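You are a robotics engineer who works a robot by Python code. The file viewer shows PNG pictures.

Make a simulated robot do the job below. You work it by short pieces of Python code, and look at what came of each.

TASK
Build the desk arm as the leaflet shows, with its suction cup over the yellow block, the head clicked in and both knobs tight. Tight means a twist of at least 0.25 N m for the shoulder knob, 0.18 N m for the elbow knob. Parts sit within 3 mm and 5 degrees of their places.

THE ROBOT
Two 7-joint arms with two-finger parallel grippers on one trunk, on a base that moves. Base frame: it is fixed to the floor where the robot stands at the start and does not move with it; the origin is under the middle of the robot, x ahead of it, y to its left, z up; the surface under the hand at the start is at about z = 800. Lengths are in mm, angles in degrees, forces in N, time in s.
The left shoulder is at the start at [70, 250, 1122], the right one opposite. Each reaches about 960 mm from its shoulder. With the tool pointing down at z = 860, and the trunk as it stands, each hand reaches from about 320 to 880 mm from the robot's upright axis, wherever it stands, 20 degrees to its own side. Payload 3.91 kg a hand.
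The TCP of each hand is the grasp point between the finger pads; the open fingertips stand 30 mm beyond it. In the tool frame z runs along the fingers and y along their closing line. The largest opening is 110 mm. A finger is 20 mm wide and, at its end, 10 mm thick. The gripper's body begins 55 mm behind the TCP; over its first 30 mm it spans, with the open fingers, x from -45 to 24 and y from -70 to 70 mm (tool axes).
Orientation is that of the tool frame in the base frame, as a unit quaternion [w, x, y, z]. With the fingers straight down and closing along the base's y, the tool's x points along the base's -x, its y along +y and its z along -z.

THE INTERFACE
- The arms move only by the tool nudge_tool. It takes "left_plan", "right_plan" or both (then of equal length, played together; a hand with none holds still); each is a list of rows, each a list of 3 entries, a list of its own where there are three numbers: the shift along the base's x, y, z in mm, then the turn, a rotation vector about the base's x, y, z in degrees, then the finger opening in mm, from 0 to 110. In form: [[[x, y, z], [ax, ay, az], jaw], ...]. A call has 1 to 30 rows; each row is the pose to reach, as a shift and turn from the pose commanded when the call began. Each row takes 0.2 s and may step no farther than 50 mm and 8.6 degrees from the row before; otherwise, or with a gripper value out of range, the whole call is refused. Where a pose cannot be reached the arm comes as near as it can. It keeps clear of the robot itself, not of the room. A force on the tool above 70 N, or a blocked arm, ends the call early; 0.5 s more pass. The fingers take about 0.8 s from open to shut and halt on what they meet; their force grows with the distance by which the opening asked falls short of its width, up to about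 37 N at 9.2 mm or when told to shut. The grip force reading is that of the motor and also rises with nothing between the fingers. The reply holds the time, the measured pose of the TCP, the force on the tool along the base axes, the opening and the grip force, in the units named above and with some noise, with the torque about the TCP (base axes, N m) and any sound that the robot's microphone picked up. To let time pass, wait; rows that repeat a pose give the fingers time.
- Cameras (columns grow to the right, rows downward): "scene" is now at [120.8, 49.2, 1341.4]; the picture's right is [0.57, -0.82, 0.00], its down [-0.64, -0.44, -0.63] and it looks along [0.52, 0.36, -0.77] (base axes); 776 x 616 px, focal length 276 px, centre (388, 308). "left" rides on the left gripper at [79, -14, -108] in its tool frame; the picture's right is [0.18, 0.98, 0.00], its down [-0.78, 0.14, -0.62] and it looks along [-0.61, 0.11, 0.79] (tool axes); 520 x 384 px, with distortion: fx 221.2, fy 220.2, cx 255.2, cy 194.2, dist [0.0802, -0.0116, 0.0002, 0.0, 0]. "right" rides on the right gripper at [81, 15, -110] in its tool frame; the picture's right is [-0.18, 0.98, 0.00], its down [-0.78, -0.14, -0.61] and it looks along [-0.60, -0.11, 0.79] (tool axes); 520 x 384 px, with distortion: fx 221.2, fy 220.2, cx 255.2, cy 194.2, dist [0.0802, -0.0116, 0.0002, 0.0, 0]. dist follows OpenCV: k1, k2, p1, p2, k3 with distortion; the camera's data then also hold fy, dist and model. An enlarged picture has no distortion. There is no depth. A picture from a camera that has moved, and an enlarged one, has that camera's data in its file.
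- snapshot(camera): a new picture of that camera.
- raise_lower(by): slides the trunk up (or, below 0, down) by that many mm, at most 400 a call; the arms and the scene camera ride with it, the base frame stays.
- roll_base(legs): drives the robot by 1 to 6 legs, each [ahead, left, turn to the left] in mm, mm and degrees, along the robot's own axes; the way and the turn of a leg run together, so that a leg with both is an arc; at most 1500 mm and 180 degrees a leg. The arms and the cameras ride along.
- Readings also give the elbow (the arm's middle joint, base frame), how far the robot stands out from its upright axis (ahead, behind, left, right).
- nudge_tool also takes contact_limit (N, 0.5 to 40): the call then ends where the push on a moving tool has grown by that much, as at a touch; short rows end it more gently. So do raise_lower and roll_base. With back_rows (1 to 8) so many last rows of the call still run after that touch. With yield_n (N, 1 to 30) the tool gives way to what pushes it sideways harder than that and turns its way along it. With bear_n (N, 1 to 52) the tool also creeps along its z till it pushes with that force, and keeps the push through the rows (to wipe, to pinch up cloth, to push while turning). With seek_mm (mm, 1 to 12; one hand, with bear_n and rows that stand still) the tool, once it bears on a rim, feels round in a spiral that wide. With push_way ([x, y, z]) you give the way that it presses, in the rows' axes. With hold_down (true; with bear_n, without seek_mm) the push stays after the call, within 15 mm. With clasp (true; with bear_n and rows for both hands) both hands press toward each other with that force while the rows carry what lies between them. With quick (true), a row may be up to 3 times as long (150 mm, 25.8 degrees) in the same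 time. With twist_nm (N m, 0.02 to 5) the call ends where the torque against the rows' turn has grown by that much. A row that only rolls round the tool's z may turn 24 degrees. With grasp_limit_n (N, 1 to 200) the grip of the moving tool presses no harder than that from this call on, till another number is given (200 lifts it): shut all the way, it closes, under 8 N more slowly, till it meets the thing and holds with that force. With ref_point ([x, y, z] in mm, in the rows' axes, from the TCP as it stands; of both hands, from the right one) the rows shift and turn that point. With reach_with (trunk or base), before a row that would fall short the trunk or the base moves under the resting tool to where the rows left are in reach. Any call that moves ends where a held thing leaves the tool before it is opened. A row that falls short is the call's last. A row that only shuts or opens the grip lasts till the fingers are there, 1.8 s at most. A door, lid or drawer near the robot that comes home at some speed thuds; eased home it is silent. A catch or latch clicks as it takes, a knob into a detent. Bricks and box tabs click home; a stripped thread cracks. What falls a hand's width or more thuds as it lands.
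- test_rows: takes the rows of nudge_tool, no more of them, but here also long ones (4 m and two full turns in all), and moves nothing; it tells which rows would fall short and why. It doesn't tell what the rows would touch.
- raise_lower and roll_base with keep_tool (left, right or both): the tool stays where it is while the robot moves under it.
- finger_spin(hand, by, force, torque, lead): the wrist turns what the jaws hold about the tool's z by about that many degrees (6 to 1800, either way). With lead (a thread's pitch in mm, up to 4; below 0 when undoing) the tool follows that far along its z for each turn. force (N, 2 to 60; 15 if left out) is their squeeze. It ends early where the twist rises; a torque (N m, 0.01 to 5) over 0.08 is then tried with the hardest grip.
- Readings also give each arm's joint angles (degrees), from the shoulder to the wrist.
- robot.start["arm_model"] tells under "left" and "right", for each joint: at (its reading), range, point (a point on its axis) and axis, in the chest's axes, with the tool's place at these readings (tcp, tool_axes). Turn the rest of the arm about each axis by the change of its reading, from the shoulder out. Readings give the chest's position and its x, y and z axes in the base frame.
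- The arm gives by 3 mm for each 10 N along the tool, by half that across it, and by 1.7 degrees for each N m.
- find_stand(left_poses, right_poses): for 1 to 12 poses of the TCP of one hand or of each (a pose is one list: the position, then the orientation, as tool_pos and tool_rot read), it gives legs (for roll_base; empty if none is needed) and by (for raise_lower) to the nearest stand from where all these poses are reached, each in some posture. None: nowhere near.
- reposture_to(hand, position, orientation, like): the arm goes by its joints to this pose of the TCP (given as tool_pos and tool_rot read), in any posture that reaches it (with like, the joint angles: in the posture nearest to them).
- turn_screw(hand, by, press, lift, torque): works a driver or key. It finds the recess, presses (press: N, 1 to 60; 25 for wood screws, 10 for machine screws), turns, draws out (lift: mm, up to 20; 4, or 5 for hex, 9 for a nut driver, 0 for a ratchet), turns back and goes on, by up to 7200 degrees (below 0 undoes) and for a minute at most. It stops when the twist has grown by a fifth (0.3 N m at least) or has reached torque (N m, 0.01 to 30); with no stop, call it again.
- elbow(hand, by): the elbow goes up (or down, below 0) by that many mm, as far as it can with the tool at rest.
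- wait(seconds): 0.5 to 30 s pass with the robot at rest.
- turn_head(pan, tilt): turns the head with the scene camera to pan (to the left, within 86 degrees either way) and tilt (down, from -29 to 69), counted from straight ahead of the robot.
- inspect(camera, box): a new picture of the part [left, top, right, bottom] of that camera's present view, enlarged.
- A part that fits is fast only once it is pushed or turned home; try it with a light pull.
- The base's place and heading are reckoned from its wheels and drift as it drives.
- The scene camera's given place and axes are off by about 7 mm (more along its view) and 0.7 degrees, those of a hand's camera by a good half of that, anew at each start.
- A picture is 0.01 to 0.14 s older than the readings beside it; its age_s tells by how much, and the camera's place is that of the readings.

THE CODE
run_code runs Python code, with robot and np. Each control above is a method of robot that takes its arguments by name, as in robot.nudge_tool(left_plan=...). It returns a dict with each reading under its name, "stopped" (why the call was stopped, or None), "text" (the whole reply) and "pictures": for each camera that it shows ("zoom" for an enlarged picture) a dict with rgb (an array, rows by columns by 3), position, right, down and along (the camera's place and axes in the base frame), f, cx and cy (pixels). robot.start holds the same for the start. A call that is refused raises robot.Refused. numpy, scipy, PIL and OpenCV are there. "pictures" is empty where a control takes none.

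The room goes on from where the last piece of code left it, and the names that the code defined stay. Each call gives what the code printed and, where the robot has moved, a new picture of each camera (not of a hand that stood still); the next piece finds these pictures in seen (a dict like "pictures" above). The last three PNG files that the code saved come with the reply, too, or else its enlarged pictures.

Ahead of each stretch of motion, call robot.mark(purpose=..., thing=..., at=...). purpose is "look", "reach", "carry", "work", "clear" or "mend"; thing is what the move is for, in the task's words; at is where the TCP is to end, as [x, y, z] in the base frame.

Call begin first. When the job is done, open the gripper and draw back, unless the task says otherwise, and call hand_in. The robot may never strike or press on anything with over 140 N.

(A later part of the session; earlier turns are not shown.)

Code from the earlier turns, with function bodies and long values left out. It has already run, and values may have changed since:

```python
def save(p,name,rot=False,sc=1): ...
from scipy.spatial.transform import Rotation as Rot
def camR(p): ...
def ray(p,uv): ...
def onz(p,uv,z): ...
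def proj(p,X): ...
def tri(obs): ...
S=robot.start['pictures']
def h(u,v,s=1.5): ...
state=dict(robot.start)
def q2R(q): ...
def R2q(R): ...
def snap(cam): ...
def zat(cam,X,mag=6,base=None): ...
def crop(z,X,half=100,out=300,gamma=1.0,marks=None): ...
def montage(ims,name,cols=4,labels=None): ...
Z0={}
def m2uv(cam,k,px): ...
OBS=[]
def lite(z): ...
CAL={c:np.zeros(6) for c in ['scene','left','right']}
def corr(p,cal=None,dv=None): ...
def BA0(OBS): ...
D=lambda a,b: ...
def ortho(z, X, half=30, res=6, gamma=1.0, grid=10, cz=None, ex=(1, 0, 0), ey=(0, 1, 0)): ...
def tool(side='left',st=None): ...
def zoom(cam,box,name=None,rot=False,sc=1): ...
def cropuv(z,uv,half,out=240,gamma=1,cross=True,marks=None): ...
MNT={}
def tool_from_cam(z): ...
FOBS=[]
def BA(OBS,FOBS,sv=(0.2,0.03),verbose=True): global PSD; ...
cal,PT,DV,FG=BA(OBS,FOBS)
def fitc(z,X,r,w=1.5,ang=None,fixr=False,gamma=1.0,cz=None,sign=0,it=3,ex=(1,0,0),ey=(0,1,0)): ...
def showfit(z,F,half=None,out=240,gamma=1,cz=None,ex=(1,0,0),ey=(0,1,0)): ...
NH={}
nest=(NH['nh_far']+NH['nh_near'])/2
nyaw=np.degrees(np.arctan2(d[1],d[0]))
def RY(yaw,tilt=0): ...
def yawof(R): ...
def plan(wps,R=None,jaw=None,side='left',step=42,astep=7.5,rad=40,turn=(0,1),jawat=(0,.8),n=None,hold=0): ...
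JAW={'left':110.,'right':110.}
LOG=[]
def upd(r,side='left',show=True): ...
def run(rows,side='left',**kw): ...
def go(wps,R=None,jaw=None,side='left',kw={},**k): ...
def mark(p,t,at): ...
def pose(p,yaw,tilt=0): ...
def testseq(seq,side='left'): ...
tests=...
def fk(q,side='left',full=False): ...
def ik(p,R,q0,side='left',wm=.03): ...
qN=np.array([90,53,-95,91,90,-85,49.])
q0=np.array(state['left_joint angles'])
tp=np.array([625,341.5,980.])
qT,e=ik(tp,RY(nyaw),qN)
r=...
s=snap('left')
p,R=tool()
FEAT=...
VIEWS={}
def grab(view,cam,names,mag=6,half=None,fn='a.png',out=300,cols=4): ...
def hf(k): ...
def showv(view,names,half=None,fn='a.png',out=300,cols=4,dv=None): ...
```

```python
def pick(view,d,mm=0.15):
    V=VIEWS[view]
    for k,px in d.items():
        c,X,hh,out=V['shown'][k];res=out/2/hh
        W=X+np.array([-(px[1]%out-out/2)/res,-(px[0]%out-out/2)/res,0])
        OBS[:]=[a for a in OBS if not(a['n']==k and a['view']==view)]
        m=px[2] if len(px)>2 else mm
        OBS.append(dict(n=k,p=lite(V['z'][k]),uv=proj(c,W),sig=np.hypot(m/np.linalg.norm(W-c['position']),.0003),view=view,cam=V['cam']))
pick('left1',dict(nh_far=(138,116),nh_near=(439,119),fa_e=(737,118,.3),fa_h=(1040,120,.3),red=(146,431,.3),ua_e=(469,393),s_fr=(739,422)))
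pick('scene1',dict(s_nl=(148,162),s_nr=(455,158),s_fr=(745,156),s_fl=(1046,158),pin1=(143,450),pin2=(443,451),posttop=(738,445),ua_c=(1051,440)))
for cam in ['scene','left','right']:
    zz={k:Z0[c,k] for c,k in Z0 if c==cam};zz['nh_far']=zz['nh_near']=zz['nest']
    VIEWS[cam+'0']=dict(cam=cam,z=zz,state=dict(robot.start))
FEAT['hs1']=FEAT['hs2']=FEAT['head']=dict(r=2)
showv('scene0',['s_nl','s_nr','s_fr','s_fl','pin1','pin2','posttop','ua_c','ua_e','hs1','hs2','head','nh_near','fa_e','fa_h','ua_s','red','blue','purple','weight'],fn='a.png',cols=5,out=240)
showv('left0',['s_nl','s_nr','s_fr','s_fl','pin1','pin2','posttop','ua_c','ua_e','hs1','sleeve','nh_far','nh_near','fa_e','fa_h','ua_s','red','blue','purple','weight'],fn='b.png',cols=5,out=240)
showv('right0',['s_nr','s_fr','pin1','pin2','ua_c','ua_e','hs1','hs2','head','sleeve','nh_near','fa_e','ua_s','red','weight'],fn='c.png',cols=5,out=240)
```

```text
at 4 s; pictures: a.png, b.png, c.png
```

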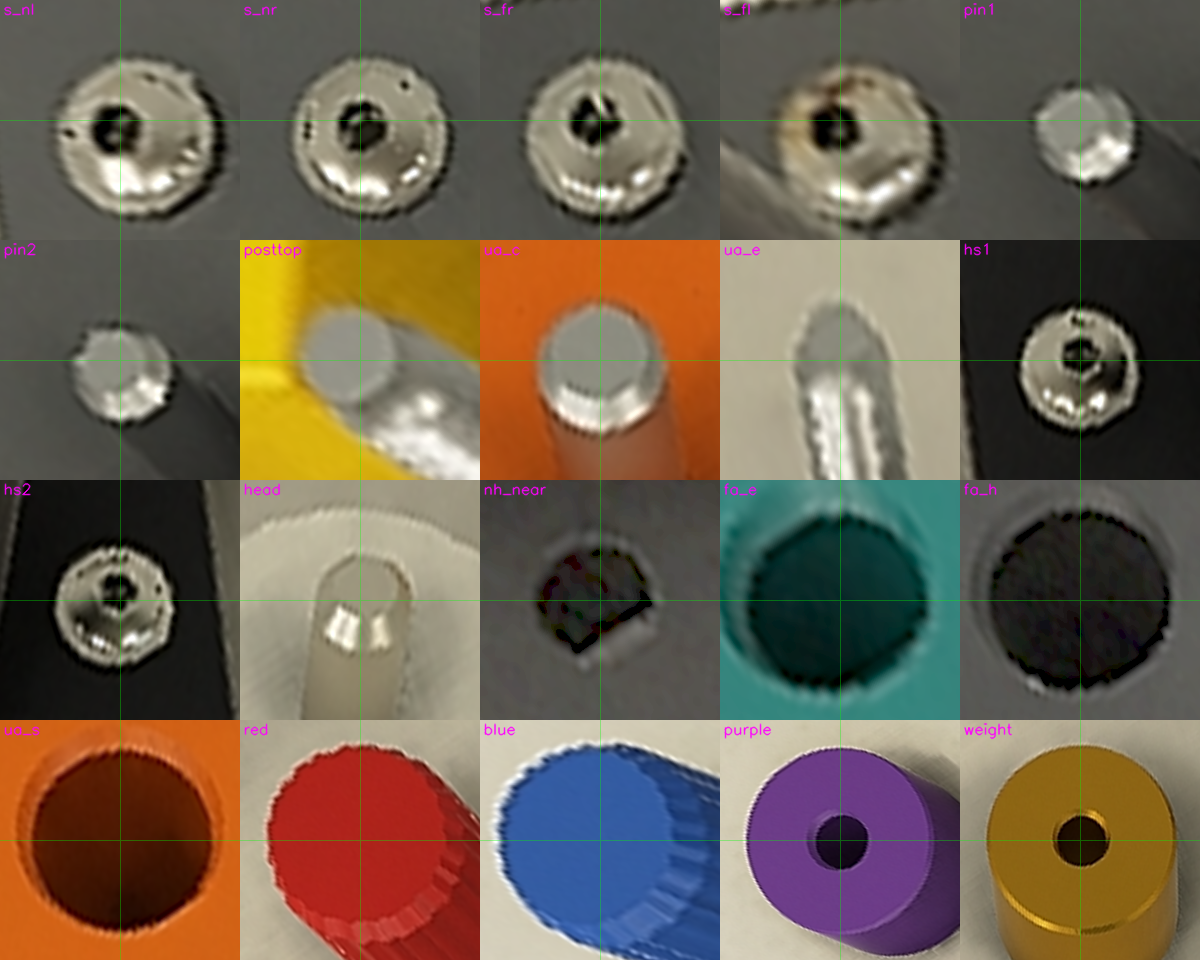

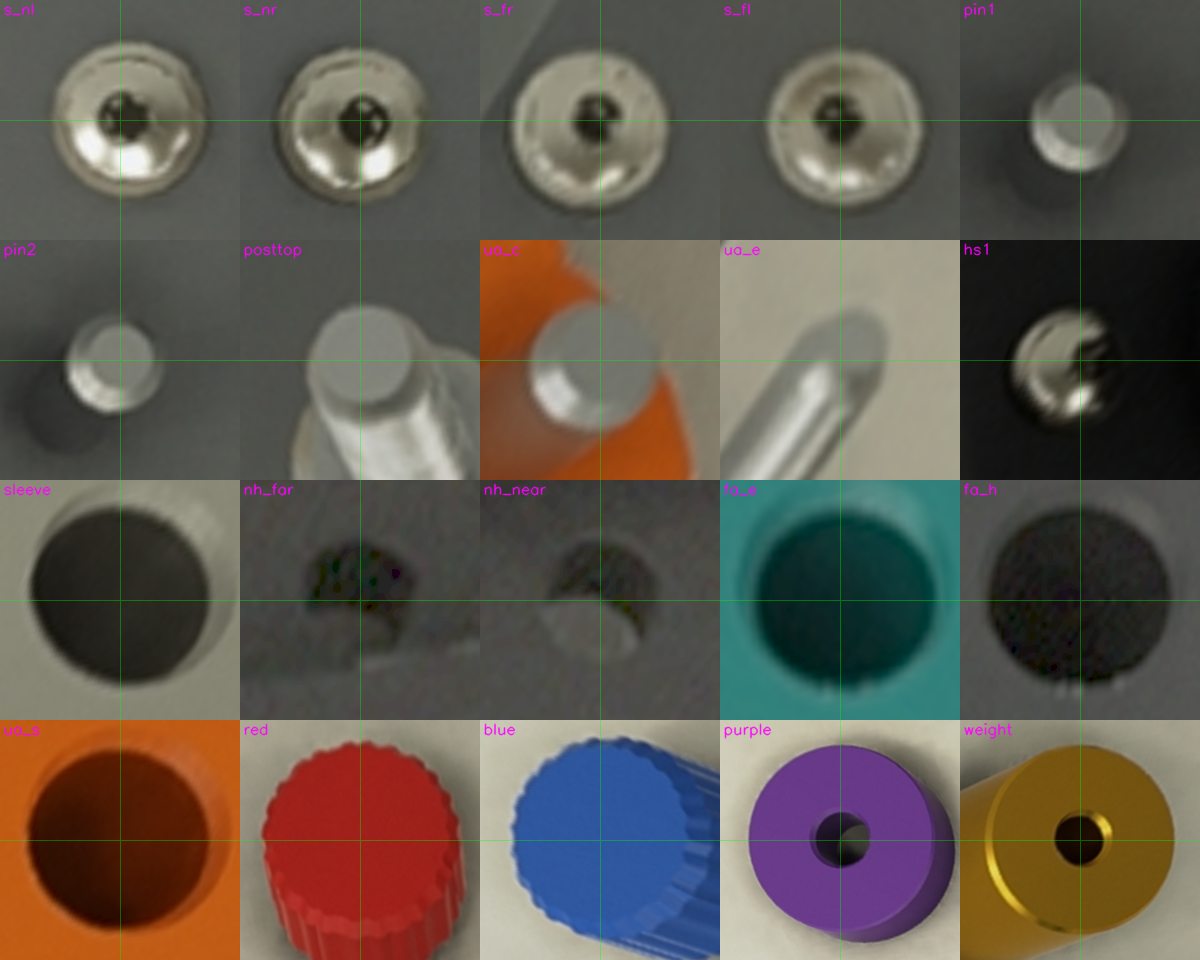

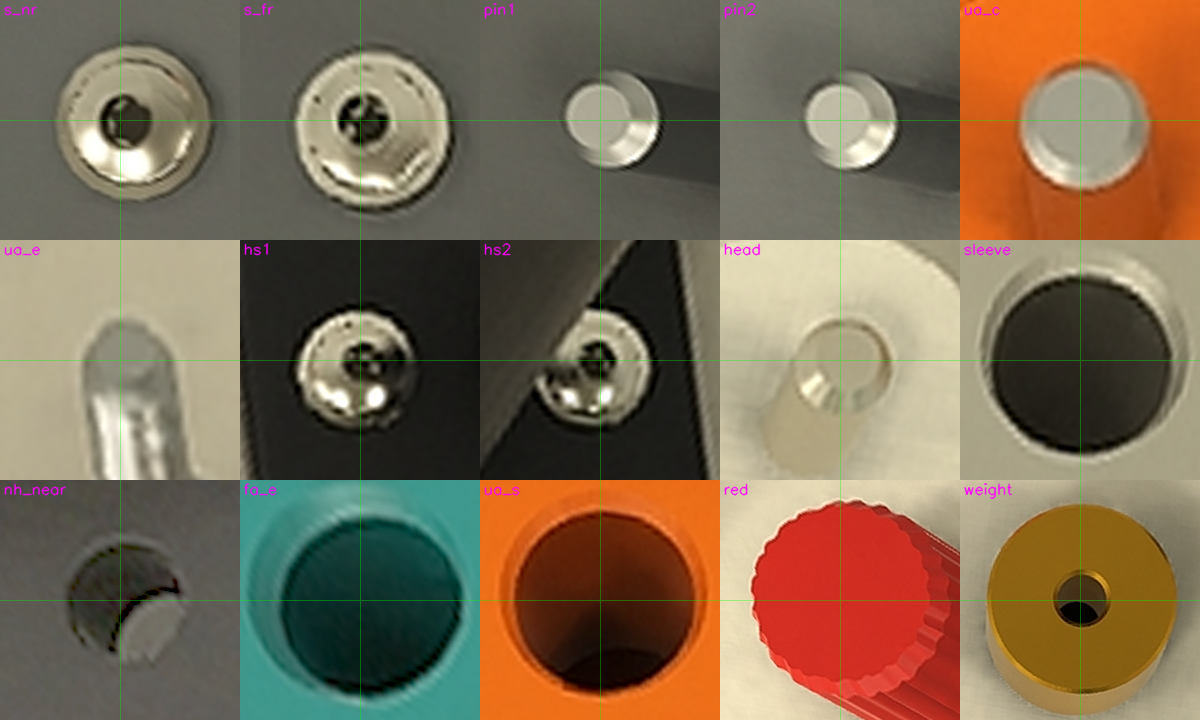

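```python
pick('scene0',dict(s_nl=(116,129),s_nr=(363,126),s_fr=(595,119),s_fl=(835,128),pin1=(1072,122),pin2=(113,361),posttop=(347,355),ua_c=(602,349),ua_e=(839,334),hs1=(1080,356),hs2=(118,592),head=(365,585),nh_near=(597,600,.3),fa_e=(840,601,.3),fa_h=(1080,599,.3),ua_s=(121,839,.3),red=(357,834,.3),blue=(589,831,.3),purple=(838,838,.3),weight=(1081,838,.3)))
pick('left0',dict(s_nl=(125,118),s_nr=(363,120),s_fr=(599,117),s_fl=(838,120),pin1=(1084,115),pin2=(123,357),posttop=(362,354),ua_c=(609,358,.25),ua_e=(857,341,.25),hs1=(1090,354,.3),sleeve=(121,595,.3),nh_far=(362,594,.4),nh_near=(602,596,.3),fa_e=(844,597,.3),fa_h=(1079,595,.3),ua_s=(118,839,.3),red=(360,830,.3),blue=(602,830,.3),purple=(841,837,.3),weight=(1083,838,.3)))
pick('right0',dict(s_nr=(125,121),s_fr=(364,119),pin1=(598,117),pin2=(838,116),ua_c=(1083,119),ua_e=(125,350),hs1=(362,357),hs2=(598,359),head=(849,356),sleeve=(1082,363,.3),nh_near=(125,601,.3),fa_e=(370,606,.3),ua_s=(605,601,.3),red=(840,591,.3),weight=(1082,598,.3)))
cal,PT2,DV,FG=BA(OBS,FOBS,sv=(1.2,.08));CAL.update(cal);PT.update(PT2)
for k,v in PT2.items():print(k,v,PSD[k])
for k in DV:print(k,DV[k])
print(D('s_nl','s_nr'),D('s_fl','s_fr'),D('s_nl','s_fl'),D('s_nr','s_fr'),D('pin1','pin2'),D('ua_s','ua_e'),D('ua_s','ua_c'),D('fa_e','fa_h'),D('nh_far','nh_near'))
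z=zoom('scene',[235,140,355,250],'a.png')
p,R=tool();z=zat('scene',p);VIEWS['scene1']['z']['fingers']=z;save(z,'b.png')
```

```text
rms obs 0.27362764363216013 fing 0.40195319406065994 fg [ 9.67  0.58 30.59]
scene [ 1.35  3.1  -6.24  0.16 -0.36  0.39] +- [1.39 1.4  1.57 0.1  0.11 0.1 ]
left [ -0.86  -2.91 -13.07   0.05   0.02   0.27] +- [0.38 0.66 0.89 0.11 0.1  0.1 ]
right [-0.91 -1.05 -1.94 -0.06  0.17 -0.13] +- [0.4  0.65 1.   0.11 0.11 0.1 ]
worst [('ua_c', 'scene0', np.float64(1.0)), ('ua_c', 'left0', np.float64(0.7)), ('red', 'left1', np.float64(0.7)), ('red', 'scene0', np.float64(0.7)), ('pin1', 'scene0', np.float64(0.7))]
blue [414.87 873.87 821.52] [1.45 2.08 1.86]
fa_e [718.52 450.55 818.19] [1.12 0.98 1.41]
fa_h [715.27 330.7  818.75] [1.23 0.94 1.54]
head [507.26  -9.97 905.3 ] [1.14 0.99 1.53]
hs1 [504.59  12.58 805.75] [1.08 0.99 1.46]
hs2 [510.   -33.   806.27] [1.19 1.07 1.7 ]
nh_far [655.65 346.89 806.07] [1.13 0.9  1.72]
nh_near [600.9  336.75 805.67] [0.99 0.85 1.4 ]
pin1 [390.9  385.85 824.09] [0.89 0.82 1.31]
pin2 [398.07 330.33 824.09] [0.88 0.8  1.31]
posttop [445.95 546.05 927.96] [0.94 0.92 1.28]
purple [434.77 746.59 813.73] [1.28 1.52 1.69]
red [590.45 516.15 821.63] [1.05 1.   1.42]
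s_fl [506.51 612.81 813.98] [1.1  1.09 1.32]
s_fr [549.55 278.26 814.  ] [0.95 0.81 1.32]
s_nl [330.38 590.36 814.  ] [1.03 1.05 1.32]
s_nr [373.41 255.84 813.99] [0.89 0.8  1.32]
sleeve [715.71  -8.85 864.67] [1.38 1.18 1.52]
ua_c [521.25 116.52 840.11] [0.97 0.87 1.35]
ua_e [715.17 143.69 854.72] [1.08 0.96 1.34]
ua_s [586.5  125.76 822.79] [1.06 0.92 1.45]
weight [433.42  67.81 821.9 ] [0.99 0.92 1.42]
left0 [ 0.64  0.22 -0.15 -0.02 -0.02  0.  ]
left1 [-0.25 -0.34 -0.52  0.03  0.03 -0.02]
right0 [-0.15  0.43  0.65  0.02 -0.02  0.04]
scene0 [-0.1  -0.16 -0.01  0.01  0.01 -0.  ]
scene1 [-0.14 -0.16  0.03  0.01  0.   -0.  ]
337.2788604039066 337.31025913626394 177.5511325182908 177.55805033474343 55.9765179997551 129.91109388994434 65.89907182527189 119.89622389006034 55.6778922768281
at 4 s; pictures: a.png, b.png
```

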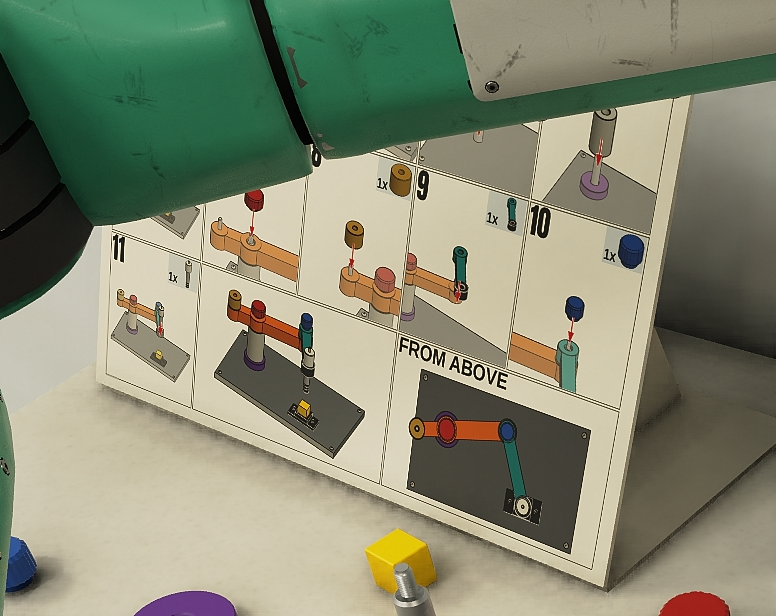

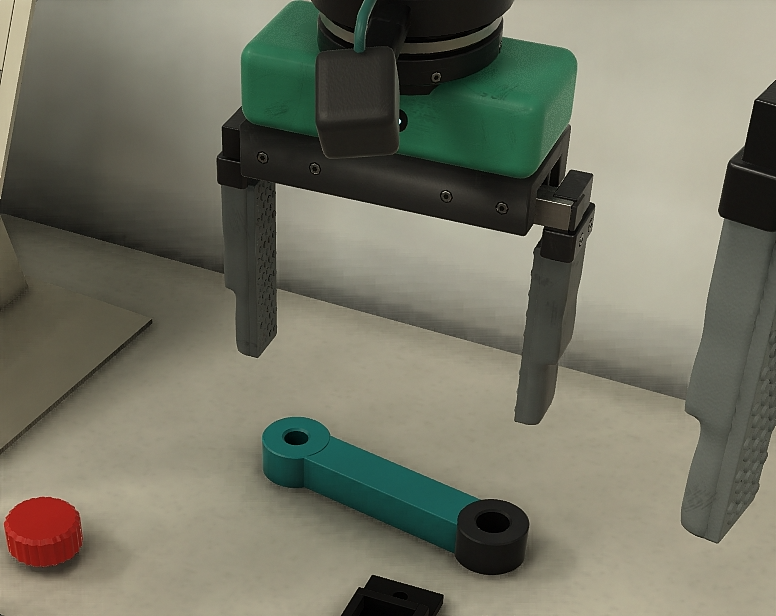

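```python
MNT['left']=(np.array([79,-14,-108.]),MNT['left'][1]@Rot.from_rotvec(np.radians([-.025,0,.025])).as_matrix());MNT['right']=(np.array([81,15,-110.]),MNT['right'][1])
for k in S:S[k]['cam']=k
for a in FOBS:
    side=a['view'][:-1];a['tp'],a['tR']=tool_from_cam(S[side])
cal,PT2,DV,FG=BA(OBS,FOBS,sv=(.3,.03));CAL.update(cal);PT.update(PT2)
for k in DV:print(k,DV[k])
def snap(cam): 
    s=robot.snapshot(camera=cam)['pictures'][cam];s['cam']=cam;return s
def toolr(side='left'): return np.array(state[side+'_tool_pos'],float),q2R(state[side+'_tool_rot'])
def tool(side='left'): return tool_from_cam(snap(side))
p,R=tool();print(p,toolr()[0])
z=VIEWS['scene1']['z']['fingers'];c=corr(z);ims=[];fk_=[(1,1),(1,-1),(-1,1)]
for s,a in fk_:
    uv=proj(c,p+R@[a*FG[0],s*(54.9+FG[1]),FG[2]]);ims.append(cropuv(z,uv,25,300))
montage(ims,'a.png',3)
for k in ['nh_far','nh_near','pin1','pin2','posttop','s_fr']:print(k,PT[k],PSD[k])
```

```text
rms obs 0.30236297552364294 fing 0.5491636389801642 fg [ 9.65  0.4  30.22]
scene [-0.33  3.97 -5.39  0.22 -0.29  0.42] +- [0.77 0.87 0.93 0.07 0.07 0.06]
left [  0.24  -3.49 -11.85  -0.05  -0.01   0.31] +- [0.29 0.61 0.84 0.08 0.06 0.07]
right [ 0.49 -2.92 -2.85 -0.21  0.17 -0.08] +- [0.31 0.62 0.9  0.08 0.07 0.06]
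worst [('ua_c', 'scene0', np.float64(1.1)), ('ua_e', 'left0', np.float64(0.9)), ('red', 'scene0', np.float64(0.8)), ('red', 'left1', np.float64(0.8)), ('ua_c', 'right0', np.float64(0.8))]
left0 [ 0.01  0.22  0.14  0.01 -0.01  0.01]
left1 [-0.29 -0.23 -0.08 -0.    0.02 -0.01]
right0 [ 0.3   0.02 -0.06  0.   -0.01  0.  ]
scene0 [-0.01 -0.   -0.02 -0.    0.    0.  ]
scene1 [-0.01 -0.01  0.02  0.    0.   -0.  ]
[625.27 341.47 979.48] [624.4 342.2 979.5]
nh_far [656.1  348.   805.27] [0.72 0.42 1.5 ]
nh_near [601.34 337.9  804.73] [0.54 0.38 1.13]
pin1 [391.12 387.14 822.95] [0.46 0.39 1.03]
pin2 [398.22 331.61 822.95] [0.45 0.37 1.03]
posttop [446.19 547.34 927.  ] [0.51 0.45 1.05]
s_fr [549.89 279.42 812.89] [0.5  0.34 1.04]
at 4 s; pictures: a.png
```

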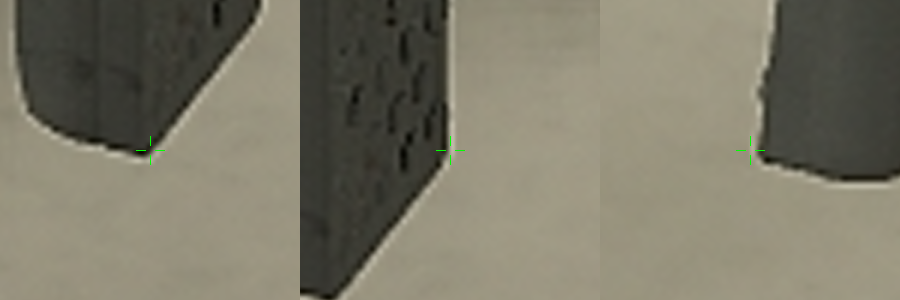

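```python
for (s,a),px in zip(fk_,[(148,157),(449,158),(761,160)]):
    uv=proj(c,p+R@[a*FG[0],s*(54.9+FG[1]),FG[2]])+(np.array(px)%300-150)/6
    FOBS.append(dict(p=lite(z),cam='scene',uv=uv,tp=p,tR=R,s=s,a=a,w=109.8,sig=.0007,view='left1',sview='scene1'))
def solve():
    global DV,FG
    cal,PT2,DV,FG=BA(OBS,FOBS,sv=(.3,.03));CAL.update(cal);PT.update(PT2)
solve()
nest=(PT['nh_far']+PT['nh_near'])/2;d=PT['nh_far']-PT['nh_near'];nyaw=np.degrees(np.arctan2(d[1],d[0]));print(nest,nyaw)
go([[nest[0],nest[1],852]],RY(nyaw),56)
grab('left2','left',['nh_far','nh_near','fa_e','fa_h','red','ua_e'],mag=4)
```

```text
rms obs 0.2984236327824773 fing 0.5292459424781122 fg [ 9.65  0.53 30.26]
scene [-0.45  4.02 -5.5   0.23 -0.29  0.42] +- [0.76 0.87 0.92 0.07 0.07 0.06]
left [  0.25  -3.47 -12.07  -0.05  -0.01   0.32] +- [0.29 0.61 0.81 0.07 0.06 0.06]
right [ 0.51 -2.92 -3.09 -0.21  0.16 -0.07] +- [0.31 0.62 0.87 0.08 0.07 0.06]
worst [('ua_c', 'scene0', np.float64(1.1)), ('ua_e', 'left0', np.float64(0.8)), ('red', 'left1', np.float64(0.8)), ('red', 'scene0', np.float64(0.8)), ('s_fr', 'scene1', np.float64(0.8))]
[628.6  342.93 805.22] 10.440095329242617
t 5.8 stop: None | pos [628.39 341.52 853.01] yaw 10.40 zaxis*57 [0.01 0.2 ] F [0.6, -0.1, -0.8] M [0.03, -0.01, 0.01] w 56.3 g 0.0 
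   q [88.0, 52.3, -98.3, 91.5, 88.0, -80.1, 49.8] {"left joints allow a turn about the tool's z of": [220.0, -120.0]}
at 6 s; pictures: scene, left, a.png
```

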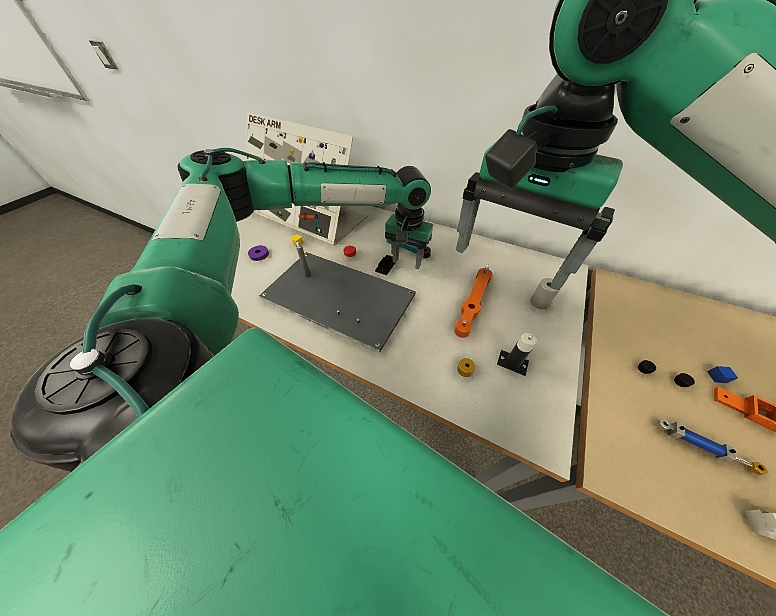

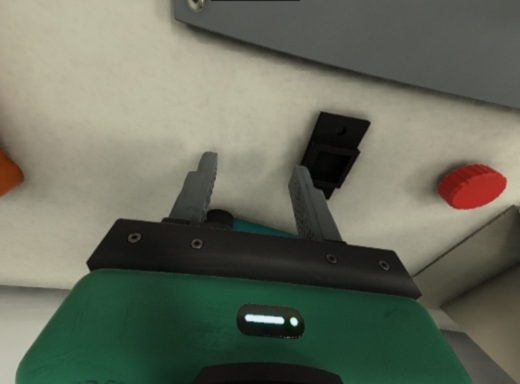

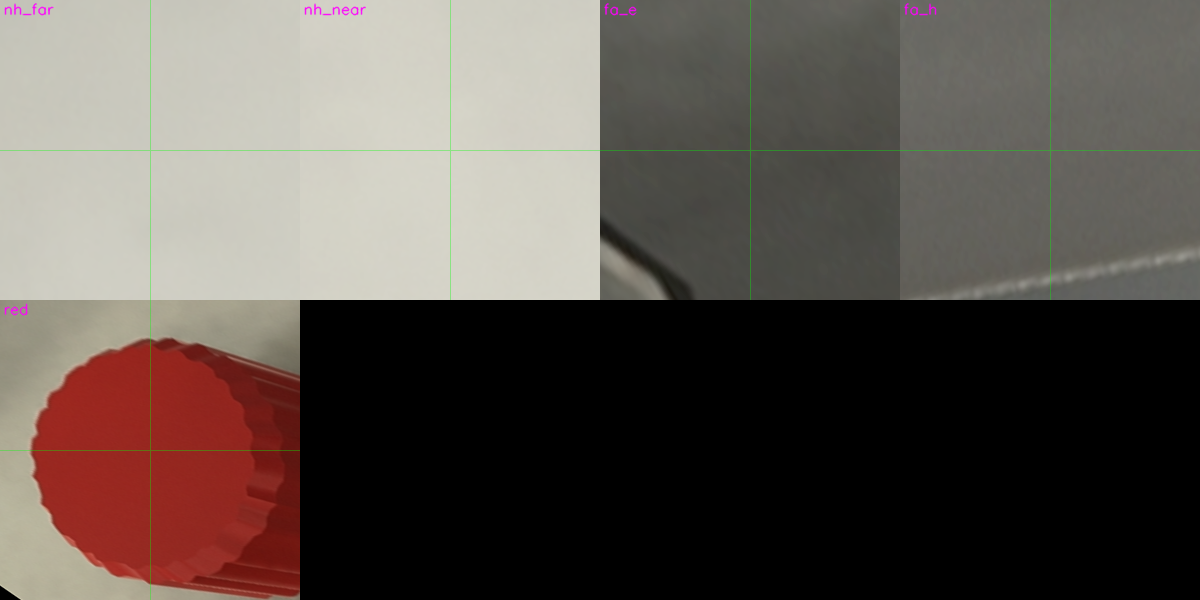

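```python
sl=snap('left');ss=snap('scene')
Xn=onz(corr(sl),(341,131),805.2);print(Xn,onz(corr(ss),(385,264),808))
Xc=onz(corr(ss),(385,264),808);Xc[2]=805.2
ims=[];ZN={}
for cam in ['scene','left','right']:
    z=zat(cam,Xc,mag=3 if cam=='left' else 6);ZN[cam]=z;ims.append(ortho(z,Xc,50,5,gamma=.4))
montage(ims,'a.png',3)
zoom('scene',[235,110,355,205],'b.png')
a=S['scene']['rgb'][200:400,200:600];b=ss['rgb'][200:400,200:600]
save(np.vstack([a,b]),'c.png',sc=2.5)
print(LOG[-1]['text'])
```

```text
[583.8  394.99 805.2 ] [606.78 400.13 808.  ]
time: 5.8
left_tool_pos: [629.4, 340.6, 852.2]
left_tool_rot: [0.001, -0.09, 0.996, 0.001]
left_contact_force: [0.6, -0.1, -0.8]
left_moment: [0.03, -0.01, 0.01]
left_width: 56.3
left_grasp_force: 0.0
left_joint angles: [88.0, 52.3, -98.3, 91.5, 88.0, -80.1, 49.8]
left_elbow: [328.6, 554.6, 1109.1]
right_tool_pos: [419.0, 72.5, 1137.2]
right_tool_rot: [-0.001, 0.001, 1.0, -0.001]
right_contact_force: [0.1, -0.3, 0.0]
right_moment: [-0.03, 0.01, 0.01]
right_width: 110.0
right_grasp_force: 0.0
right_joint angles: [95.3, 3.7, -63.2, 102.5, 101.9, -115.1, 102.8]
right_elbow: [469.8, -253.7, 1168.1]
left joints allow a turn about the tool's z of: [220.0, -120.0]
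trunk travel left (down, up): [-557.0, 383.0]
robot x, y, heading: [0.3, -0.4, 0.0]
stands out: [683.0, 290.0, 633.0, 330.0]
chest position: [5.4, 2.6, 1121.0]
chest axes: [[1.0, 0.0, -0.0041], [0.0, 1.0, -0.0015], [0.0041, 0.0015, 1.0]]
head pan, tilt: [34.8, 50.5]
at 6 s; pictures: a.png, b.png, c.png
```

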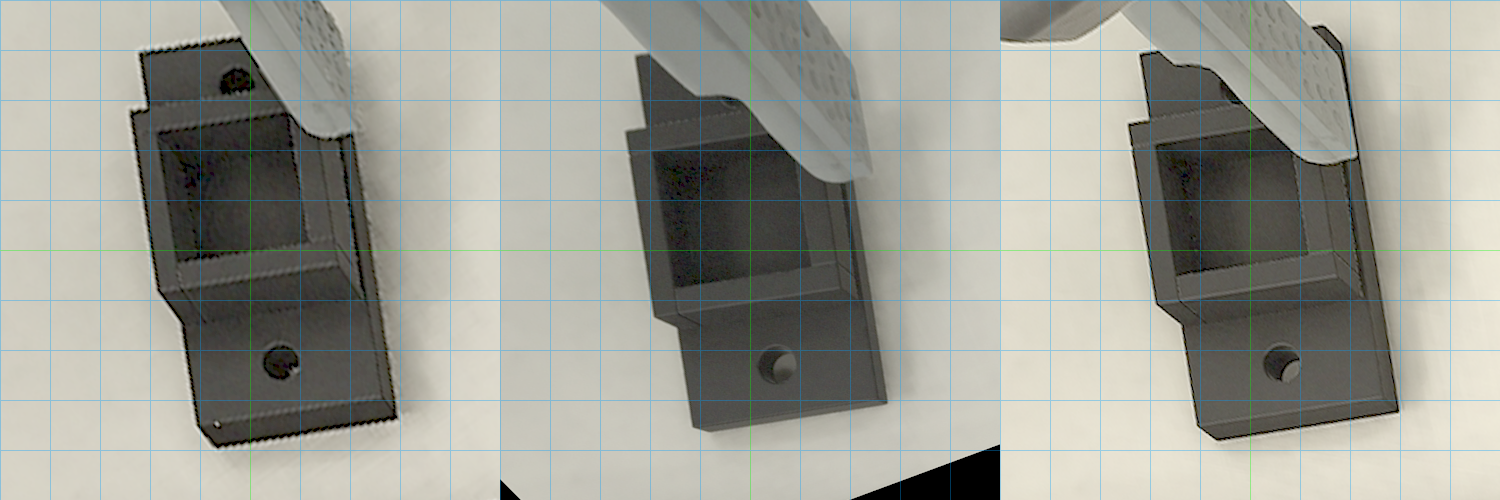

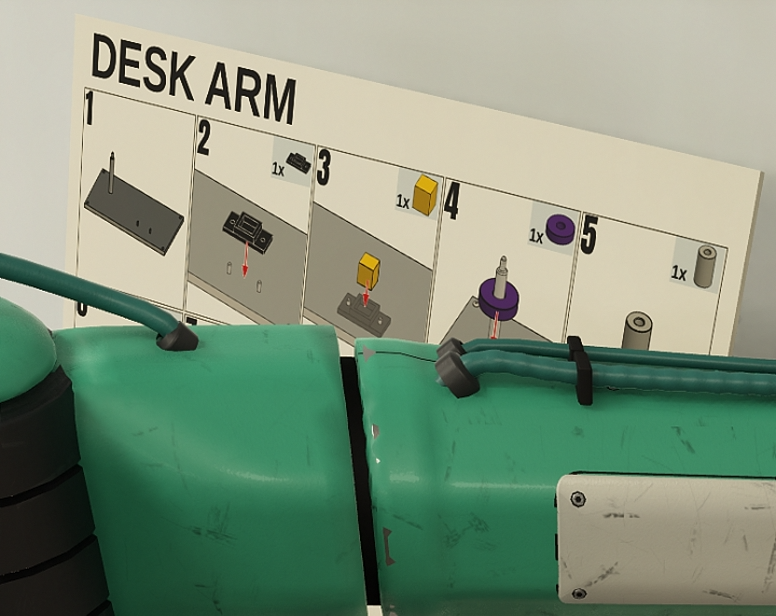

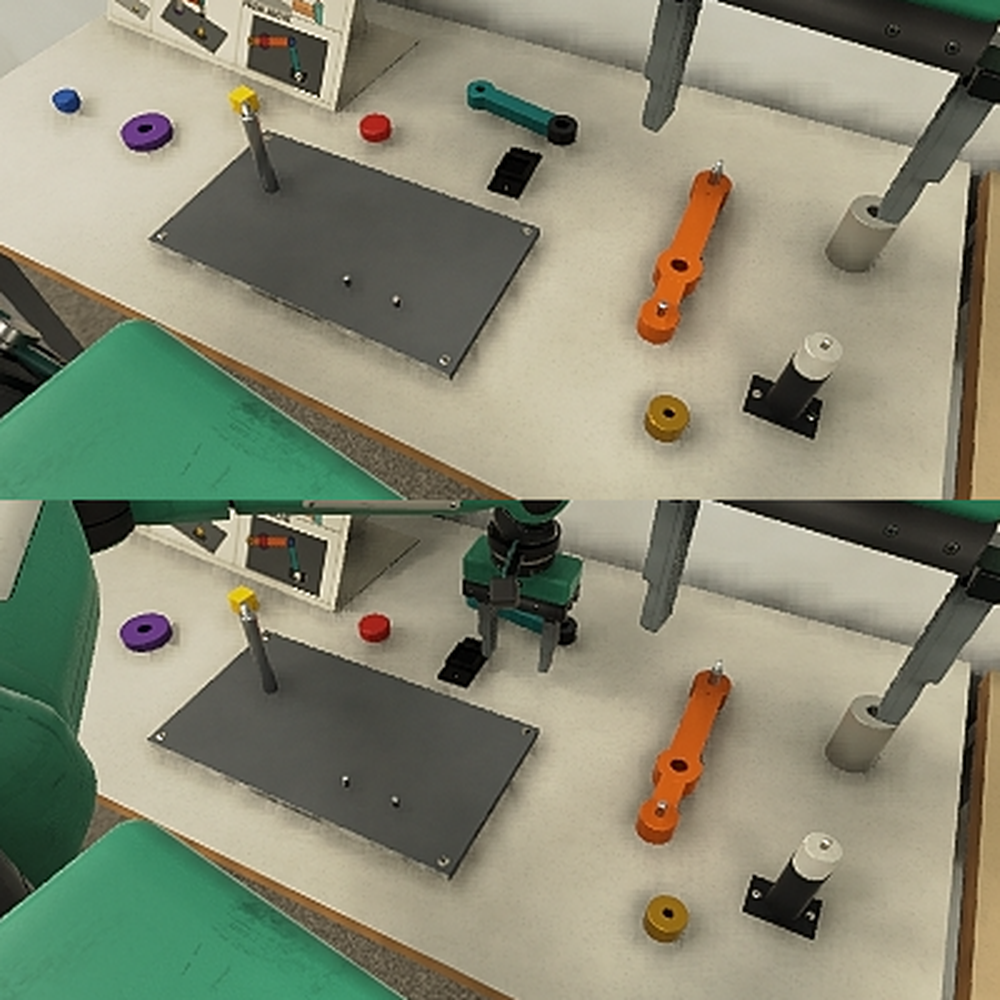

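```python
pick('left2',dict(red=(143,454,.3)))
def addobs(n,z,W,view,mm=.2):
    c=corr(z);OBS.append(dict(n=n,p=lite(z),uv=proj(c,W),sig=np.hypot(mm/np.linalg.norm(W-c['position']),.0003),view=view,cam=z['cam']))
for cam,px in dict(scene=(281,360),left=(276.5,364),right=(281,362)).items():
    addobs('nh2',ZN[cam],Xc+np.array([-(px[1]-250)/5,-(px[0]-250)/5,0]),cam+'2')
grab('left2','left',['s_fr'],fn='a.png',cols=1)
nest=np.array([611.7,399.1,805.2]);nyaw=8.9
mark('mend','black nest for the yellow block, which shifted',[nest[0],nest[1],832])
go([[nest[0]+3,nest[1]-8,858],[nest[0],nest[1],852],[nest[0],nest[1],832.5]],RY(nyaw),56,step=16,rad=10)
PT['nh2']=np.array([584.3,394.5,805.2]);FEAT['nh2']=FEAT['nh_near']
grab('left3','left',['nh2','red','s_fr'],mag=4,fn='b.png',cols=3)
p,R=tool();save(zat('right',p-[0,0,25]),'c.png',rot=True,sc=2)
```

```text
Traceback (most recent call last):
  File "code23", line 7, in <module>
    grab('left2','left',['s_fr'],fn='a.png',cols=1)
    ~~~~^^^^^^^^^^^^^^^^^^^^^^^^^^^^^^^^^^^^^^^^^^^
  File "code17", line 14, in grab
    showv(view,[k for k in names if k in V['z']],half,fn,out,cols)
    ~~~~~^^^^^^^^^^^^^^^^^^^^^^^^^^^^^^^^^^^^^^^^^^^^^^^^^^^^^^^^^
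  File "code17", line 20, in showv
    montage(ims,fn,cols,lab)
    ~~~~~~~^^^^^^^^^^^^^^^^^
  File "code6", line 28, in montage
    H=max(i.shape[0] for i in ims);W=max(i.shape[1] for i in ims);rows=(len(ims)+cols-1)//cols
ValueError: max() iterable argument is empty
at 6 s; pictures: none, as the robot has not moved
```

```python
_mont=montage
def montage(ims,name,cols=4,labels=None):
    if ims:_mont(ims,name,min(cols,len(ims)),labels)
nest=np.array([611.7,399.1,805.2]);nyaw=8.9
mark('mend','black nest for the yellow block, which shifted',[nest[0],nest[1],832])
go([[nest[0],nest[1],860],[nest[0],nest[1],832.5]],RY(nyaw),56,step=18,rad=10)
PT['nh2']=np.array([584.3,394.5,805.2]);FEAT['nh2']=FEAT['nh_near']
grab('left3','left',['nh2','red','s_fr'],mag=4,fn='b.png',cols=3)
p,R=tool();save(zat('right',p-[0,0,25]),'c.png',rot=True,sc=2)
```

```text
t 7.4 stop: None | pos [611.27 399.31 833.39] yaw 8.91 zaxis*57 [-0.06 -0.08] F [0.0, -0.7, -0.9] M [0.02, 0.0, 0.03] w 56.3 g 0.0 
   q [87.5, 58.6, -100.4, 91.7, 88.1, -77.3, 42.4] {"left joints allow a turn about the tool's z of": [210.0, -130.0]}
at 7 s; pictures: scene, left, b.png, c.png
```

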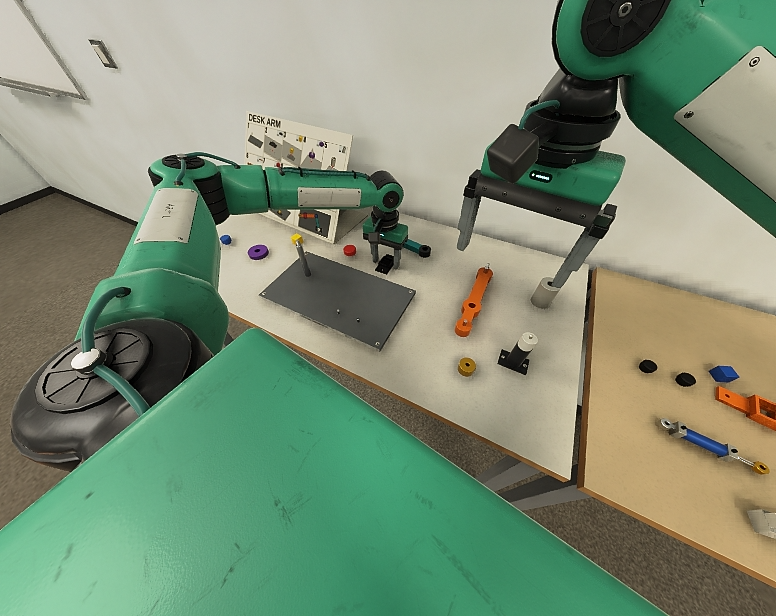

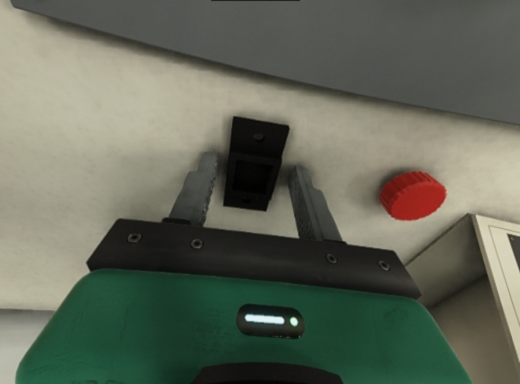

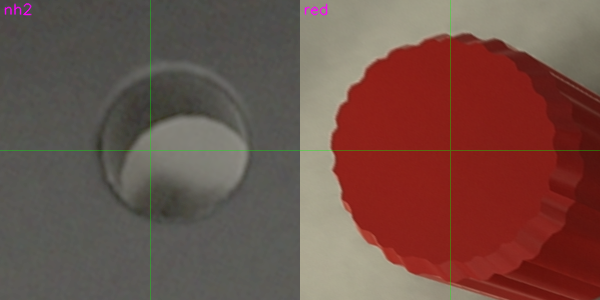

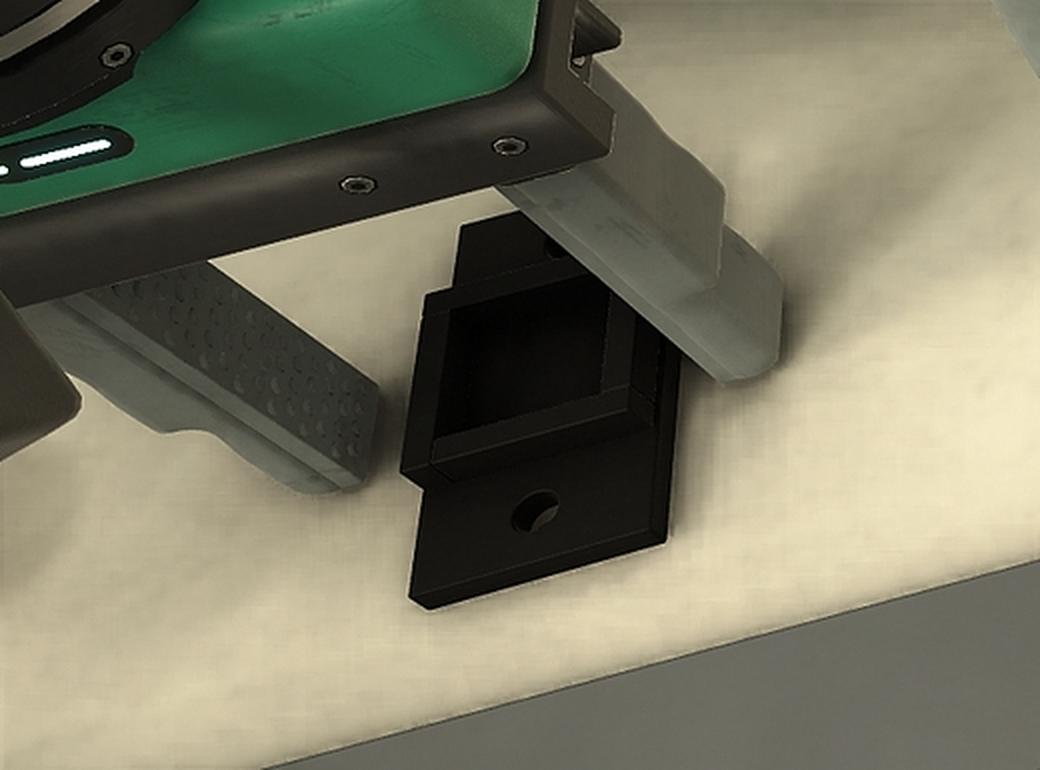

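```python
pick('left3',dict(nh2=(173,141),red=(443,150,.3)))
print(LOG[-1]['text'])
p,R=tool()
zl=zat('left',p-[0,0,28],mag=2.5);zr=zat('right',p-[0,0,25]);zs=zat('scene',p-[0,0,25])
ex=-R[:,0];ey=R[:,1];X=np.array([p[0],p[1],805.2])
ims=[ortho(zl,X,45,10,.4,ex=ex,ey=ey)];montage(ims,'a.png')
ims=[]
for z in (zl,zr,zs):
  for s,a in [(1,1),(1,-1),(-1,1),(-1,-1)]:
    uv=proj(corr(z),p+R@[a*FG[0],s*(state['left_width']/2+FG[1]),FG[2]]);ims.append(cropuv(z,uv,25,300,gamma=.7))
montage(ims,'b.png',4)
grab('scene3','scene',['s_nl','s_nr','s_fr','s_fl','nh2','hs1'],fn='c.png',cols=3)
```

```text
time: 7.4
left_tool_pos: [612.3, 400.6, 830.3]
left_tool_rot: [-0.001, -0.077, 0.997, -0.001]
left_contact_force: [0.0, -0.7, -0.9]
left_moment: [0.02, 0.0, 0.03]
left_width: 56.3
left_grasp_force: 0.0
left_joint angles: [87.5, 58.6, -100.4, 91.7, 88.1, -77.3, 42.4]
left_elbow: [292.5, 579.1, 1104.8]
right_tool_pos: [419.0, 72.6, 1137.4]
right_tool_rot: [-0.001, 0.001, 1.0, -0.001]
right_contact_force: [0.0, -0.2, 0.7]
right_moment: [-0.02, 0.02, -0.01]
right_width: 110.0
right_grasp_force: 0.0
right_joint angles: [95.6, 3.6, -63.0, 102.3, 102.1, -115.3, 102.7]
right_elbow: [468.2, -258.7, 1165.7]
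left joints allow a turn about the tool's z of: [210.0, -130.0]
trunk travel left (down, up): [-557.0, 383.0]
robot x, y, heading: [0.3, -0.4, 0.0]
stands out: [665.0, 290.0, 659.0, 330.0]
chest position: [3.2, 2.1, 1119.0]
chest axes: [[1.0, 0.0, -0.0039], [0.0, 1.0, -0.0018], [0.0039, 0.0018, 1.0]]
head pan, tilt: [34.8, 50.5]
at 7 s; pictures: a.png, b.png, c.png
```

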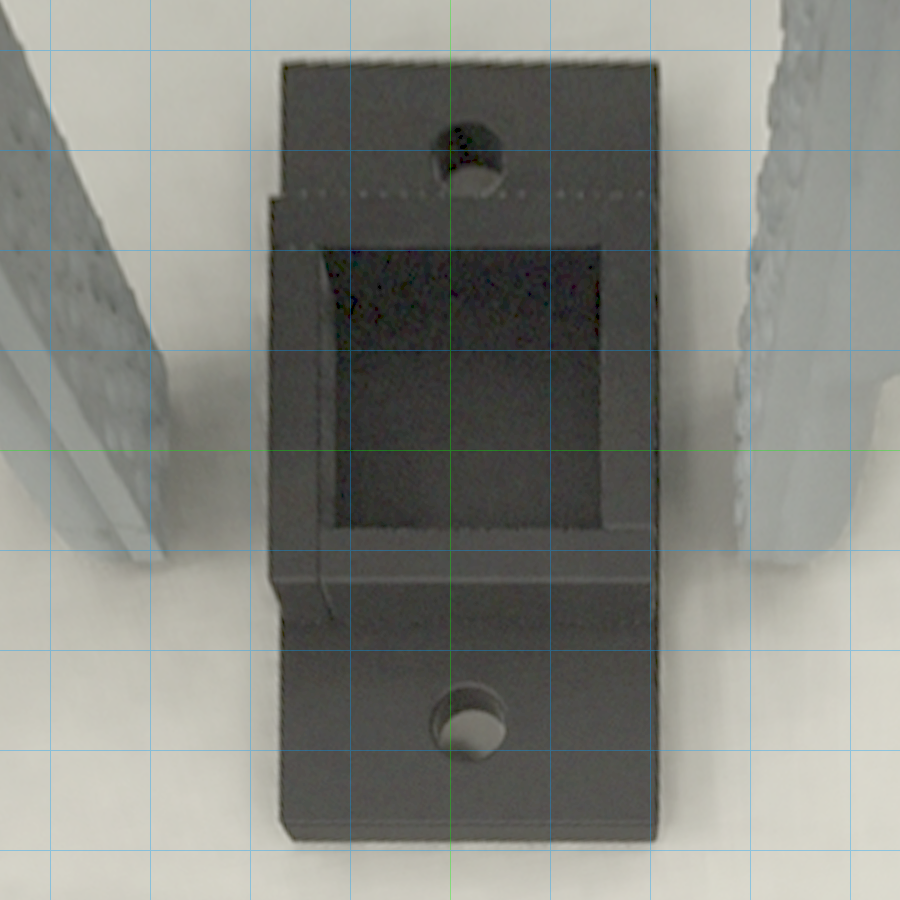

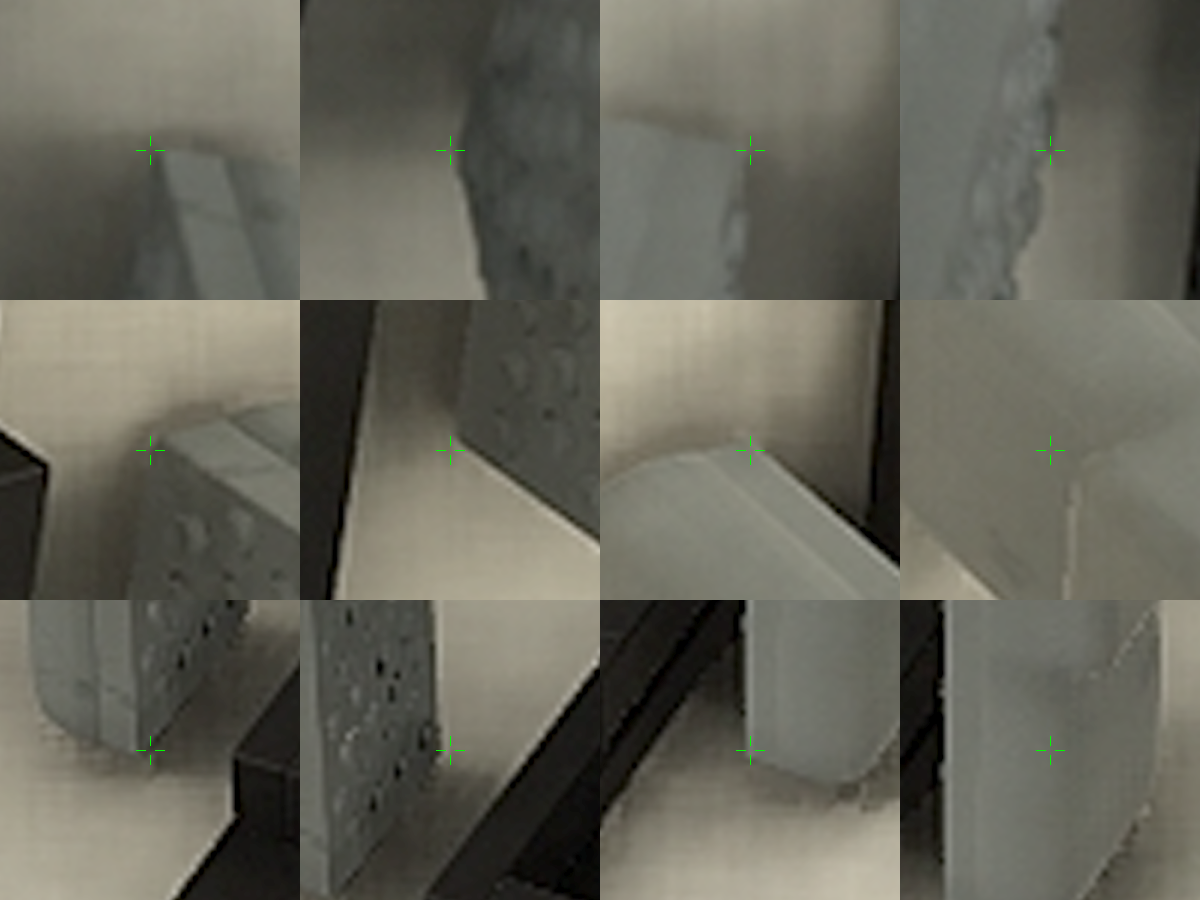

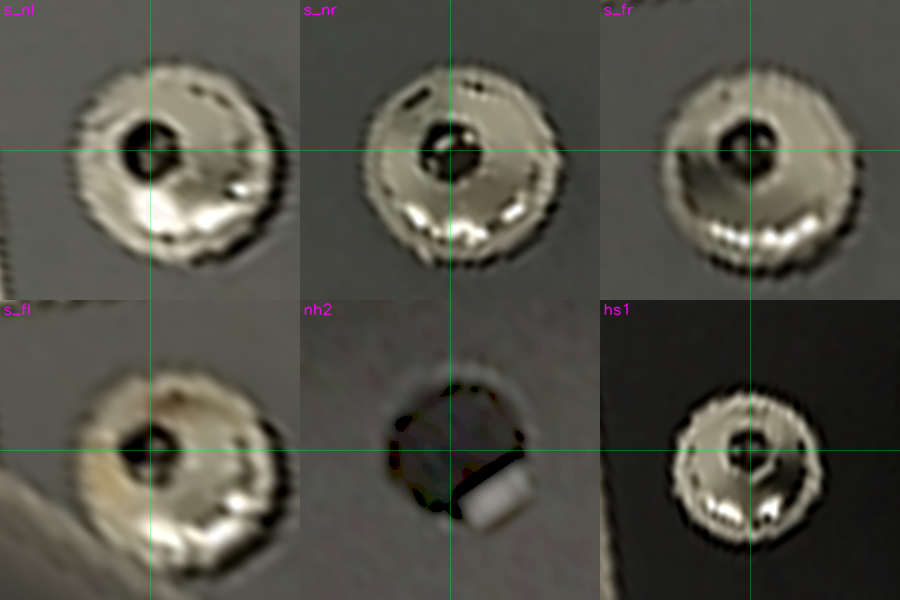

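```python
pick('scene3',dict(s_nl=(151,151),s_nr=(450,151),s_fr=(748,148),s_fl=(148,452),hs1=(749,451),nh2=(457,450,.3)))
def rel(d,jaw=None,n=1,rv=(0,0,0),hold=0,side='left'):
    j=JAW[side] if jaw is None else jaw
    rows=[[[float(x)*(i+1)/n for x in d],[float(x)*(i+1)/n for x in rv],float(j)] for i in range(n)]
    return rows+[rows[-1]]*hold
def withjaw(row,j): return [row[0],row[1],float(j)]
mark('reach','black nest for the yellow block',[612,398,832])
d=ex*.9-ey*1.7+[0,0,-1.7];rows=rel(d);rows+=[withjaw(rows[-1],0)]
run(rows)
p,R=tool();ex=-R[:,0];ey=R[:,1]
zl=zat('left',p-[0,0,28],mag=2.5);montage([ortho(zl,[p[0],p[1],805.2],45,10,.4,ex=ex,ey=ey)],'a.png')
zg=p[2]
```

```text
t 8.5 stop: None | pos [613.42 398.72 831.06] yaw 8.88 zaxis*57 [-0.14 -0.11] F [-0.3, -0.5, 0.6] M [0.01, -0.04, 0.0] w 37.1 g 37.0 
   q [87.3, 58.3, -100.4, 91.4, 88.2, -77.3, 42.3] {"left joints allow a turn about the tool's z of": [210.0, -130.0]}
at 9 s; pictures: scene, left, a.png
```

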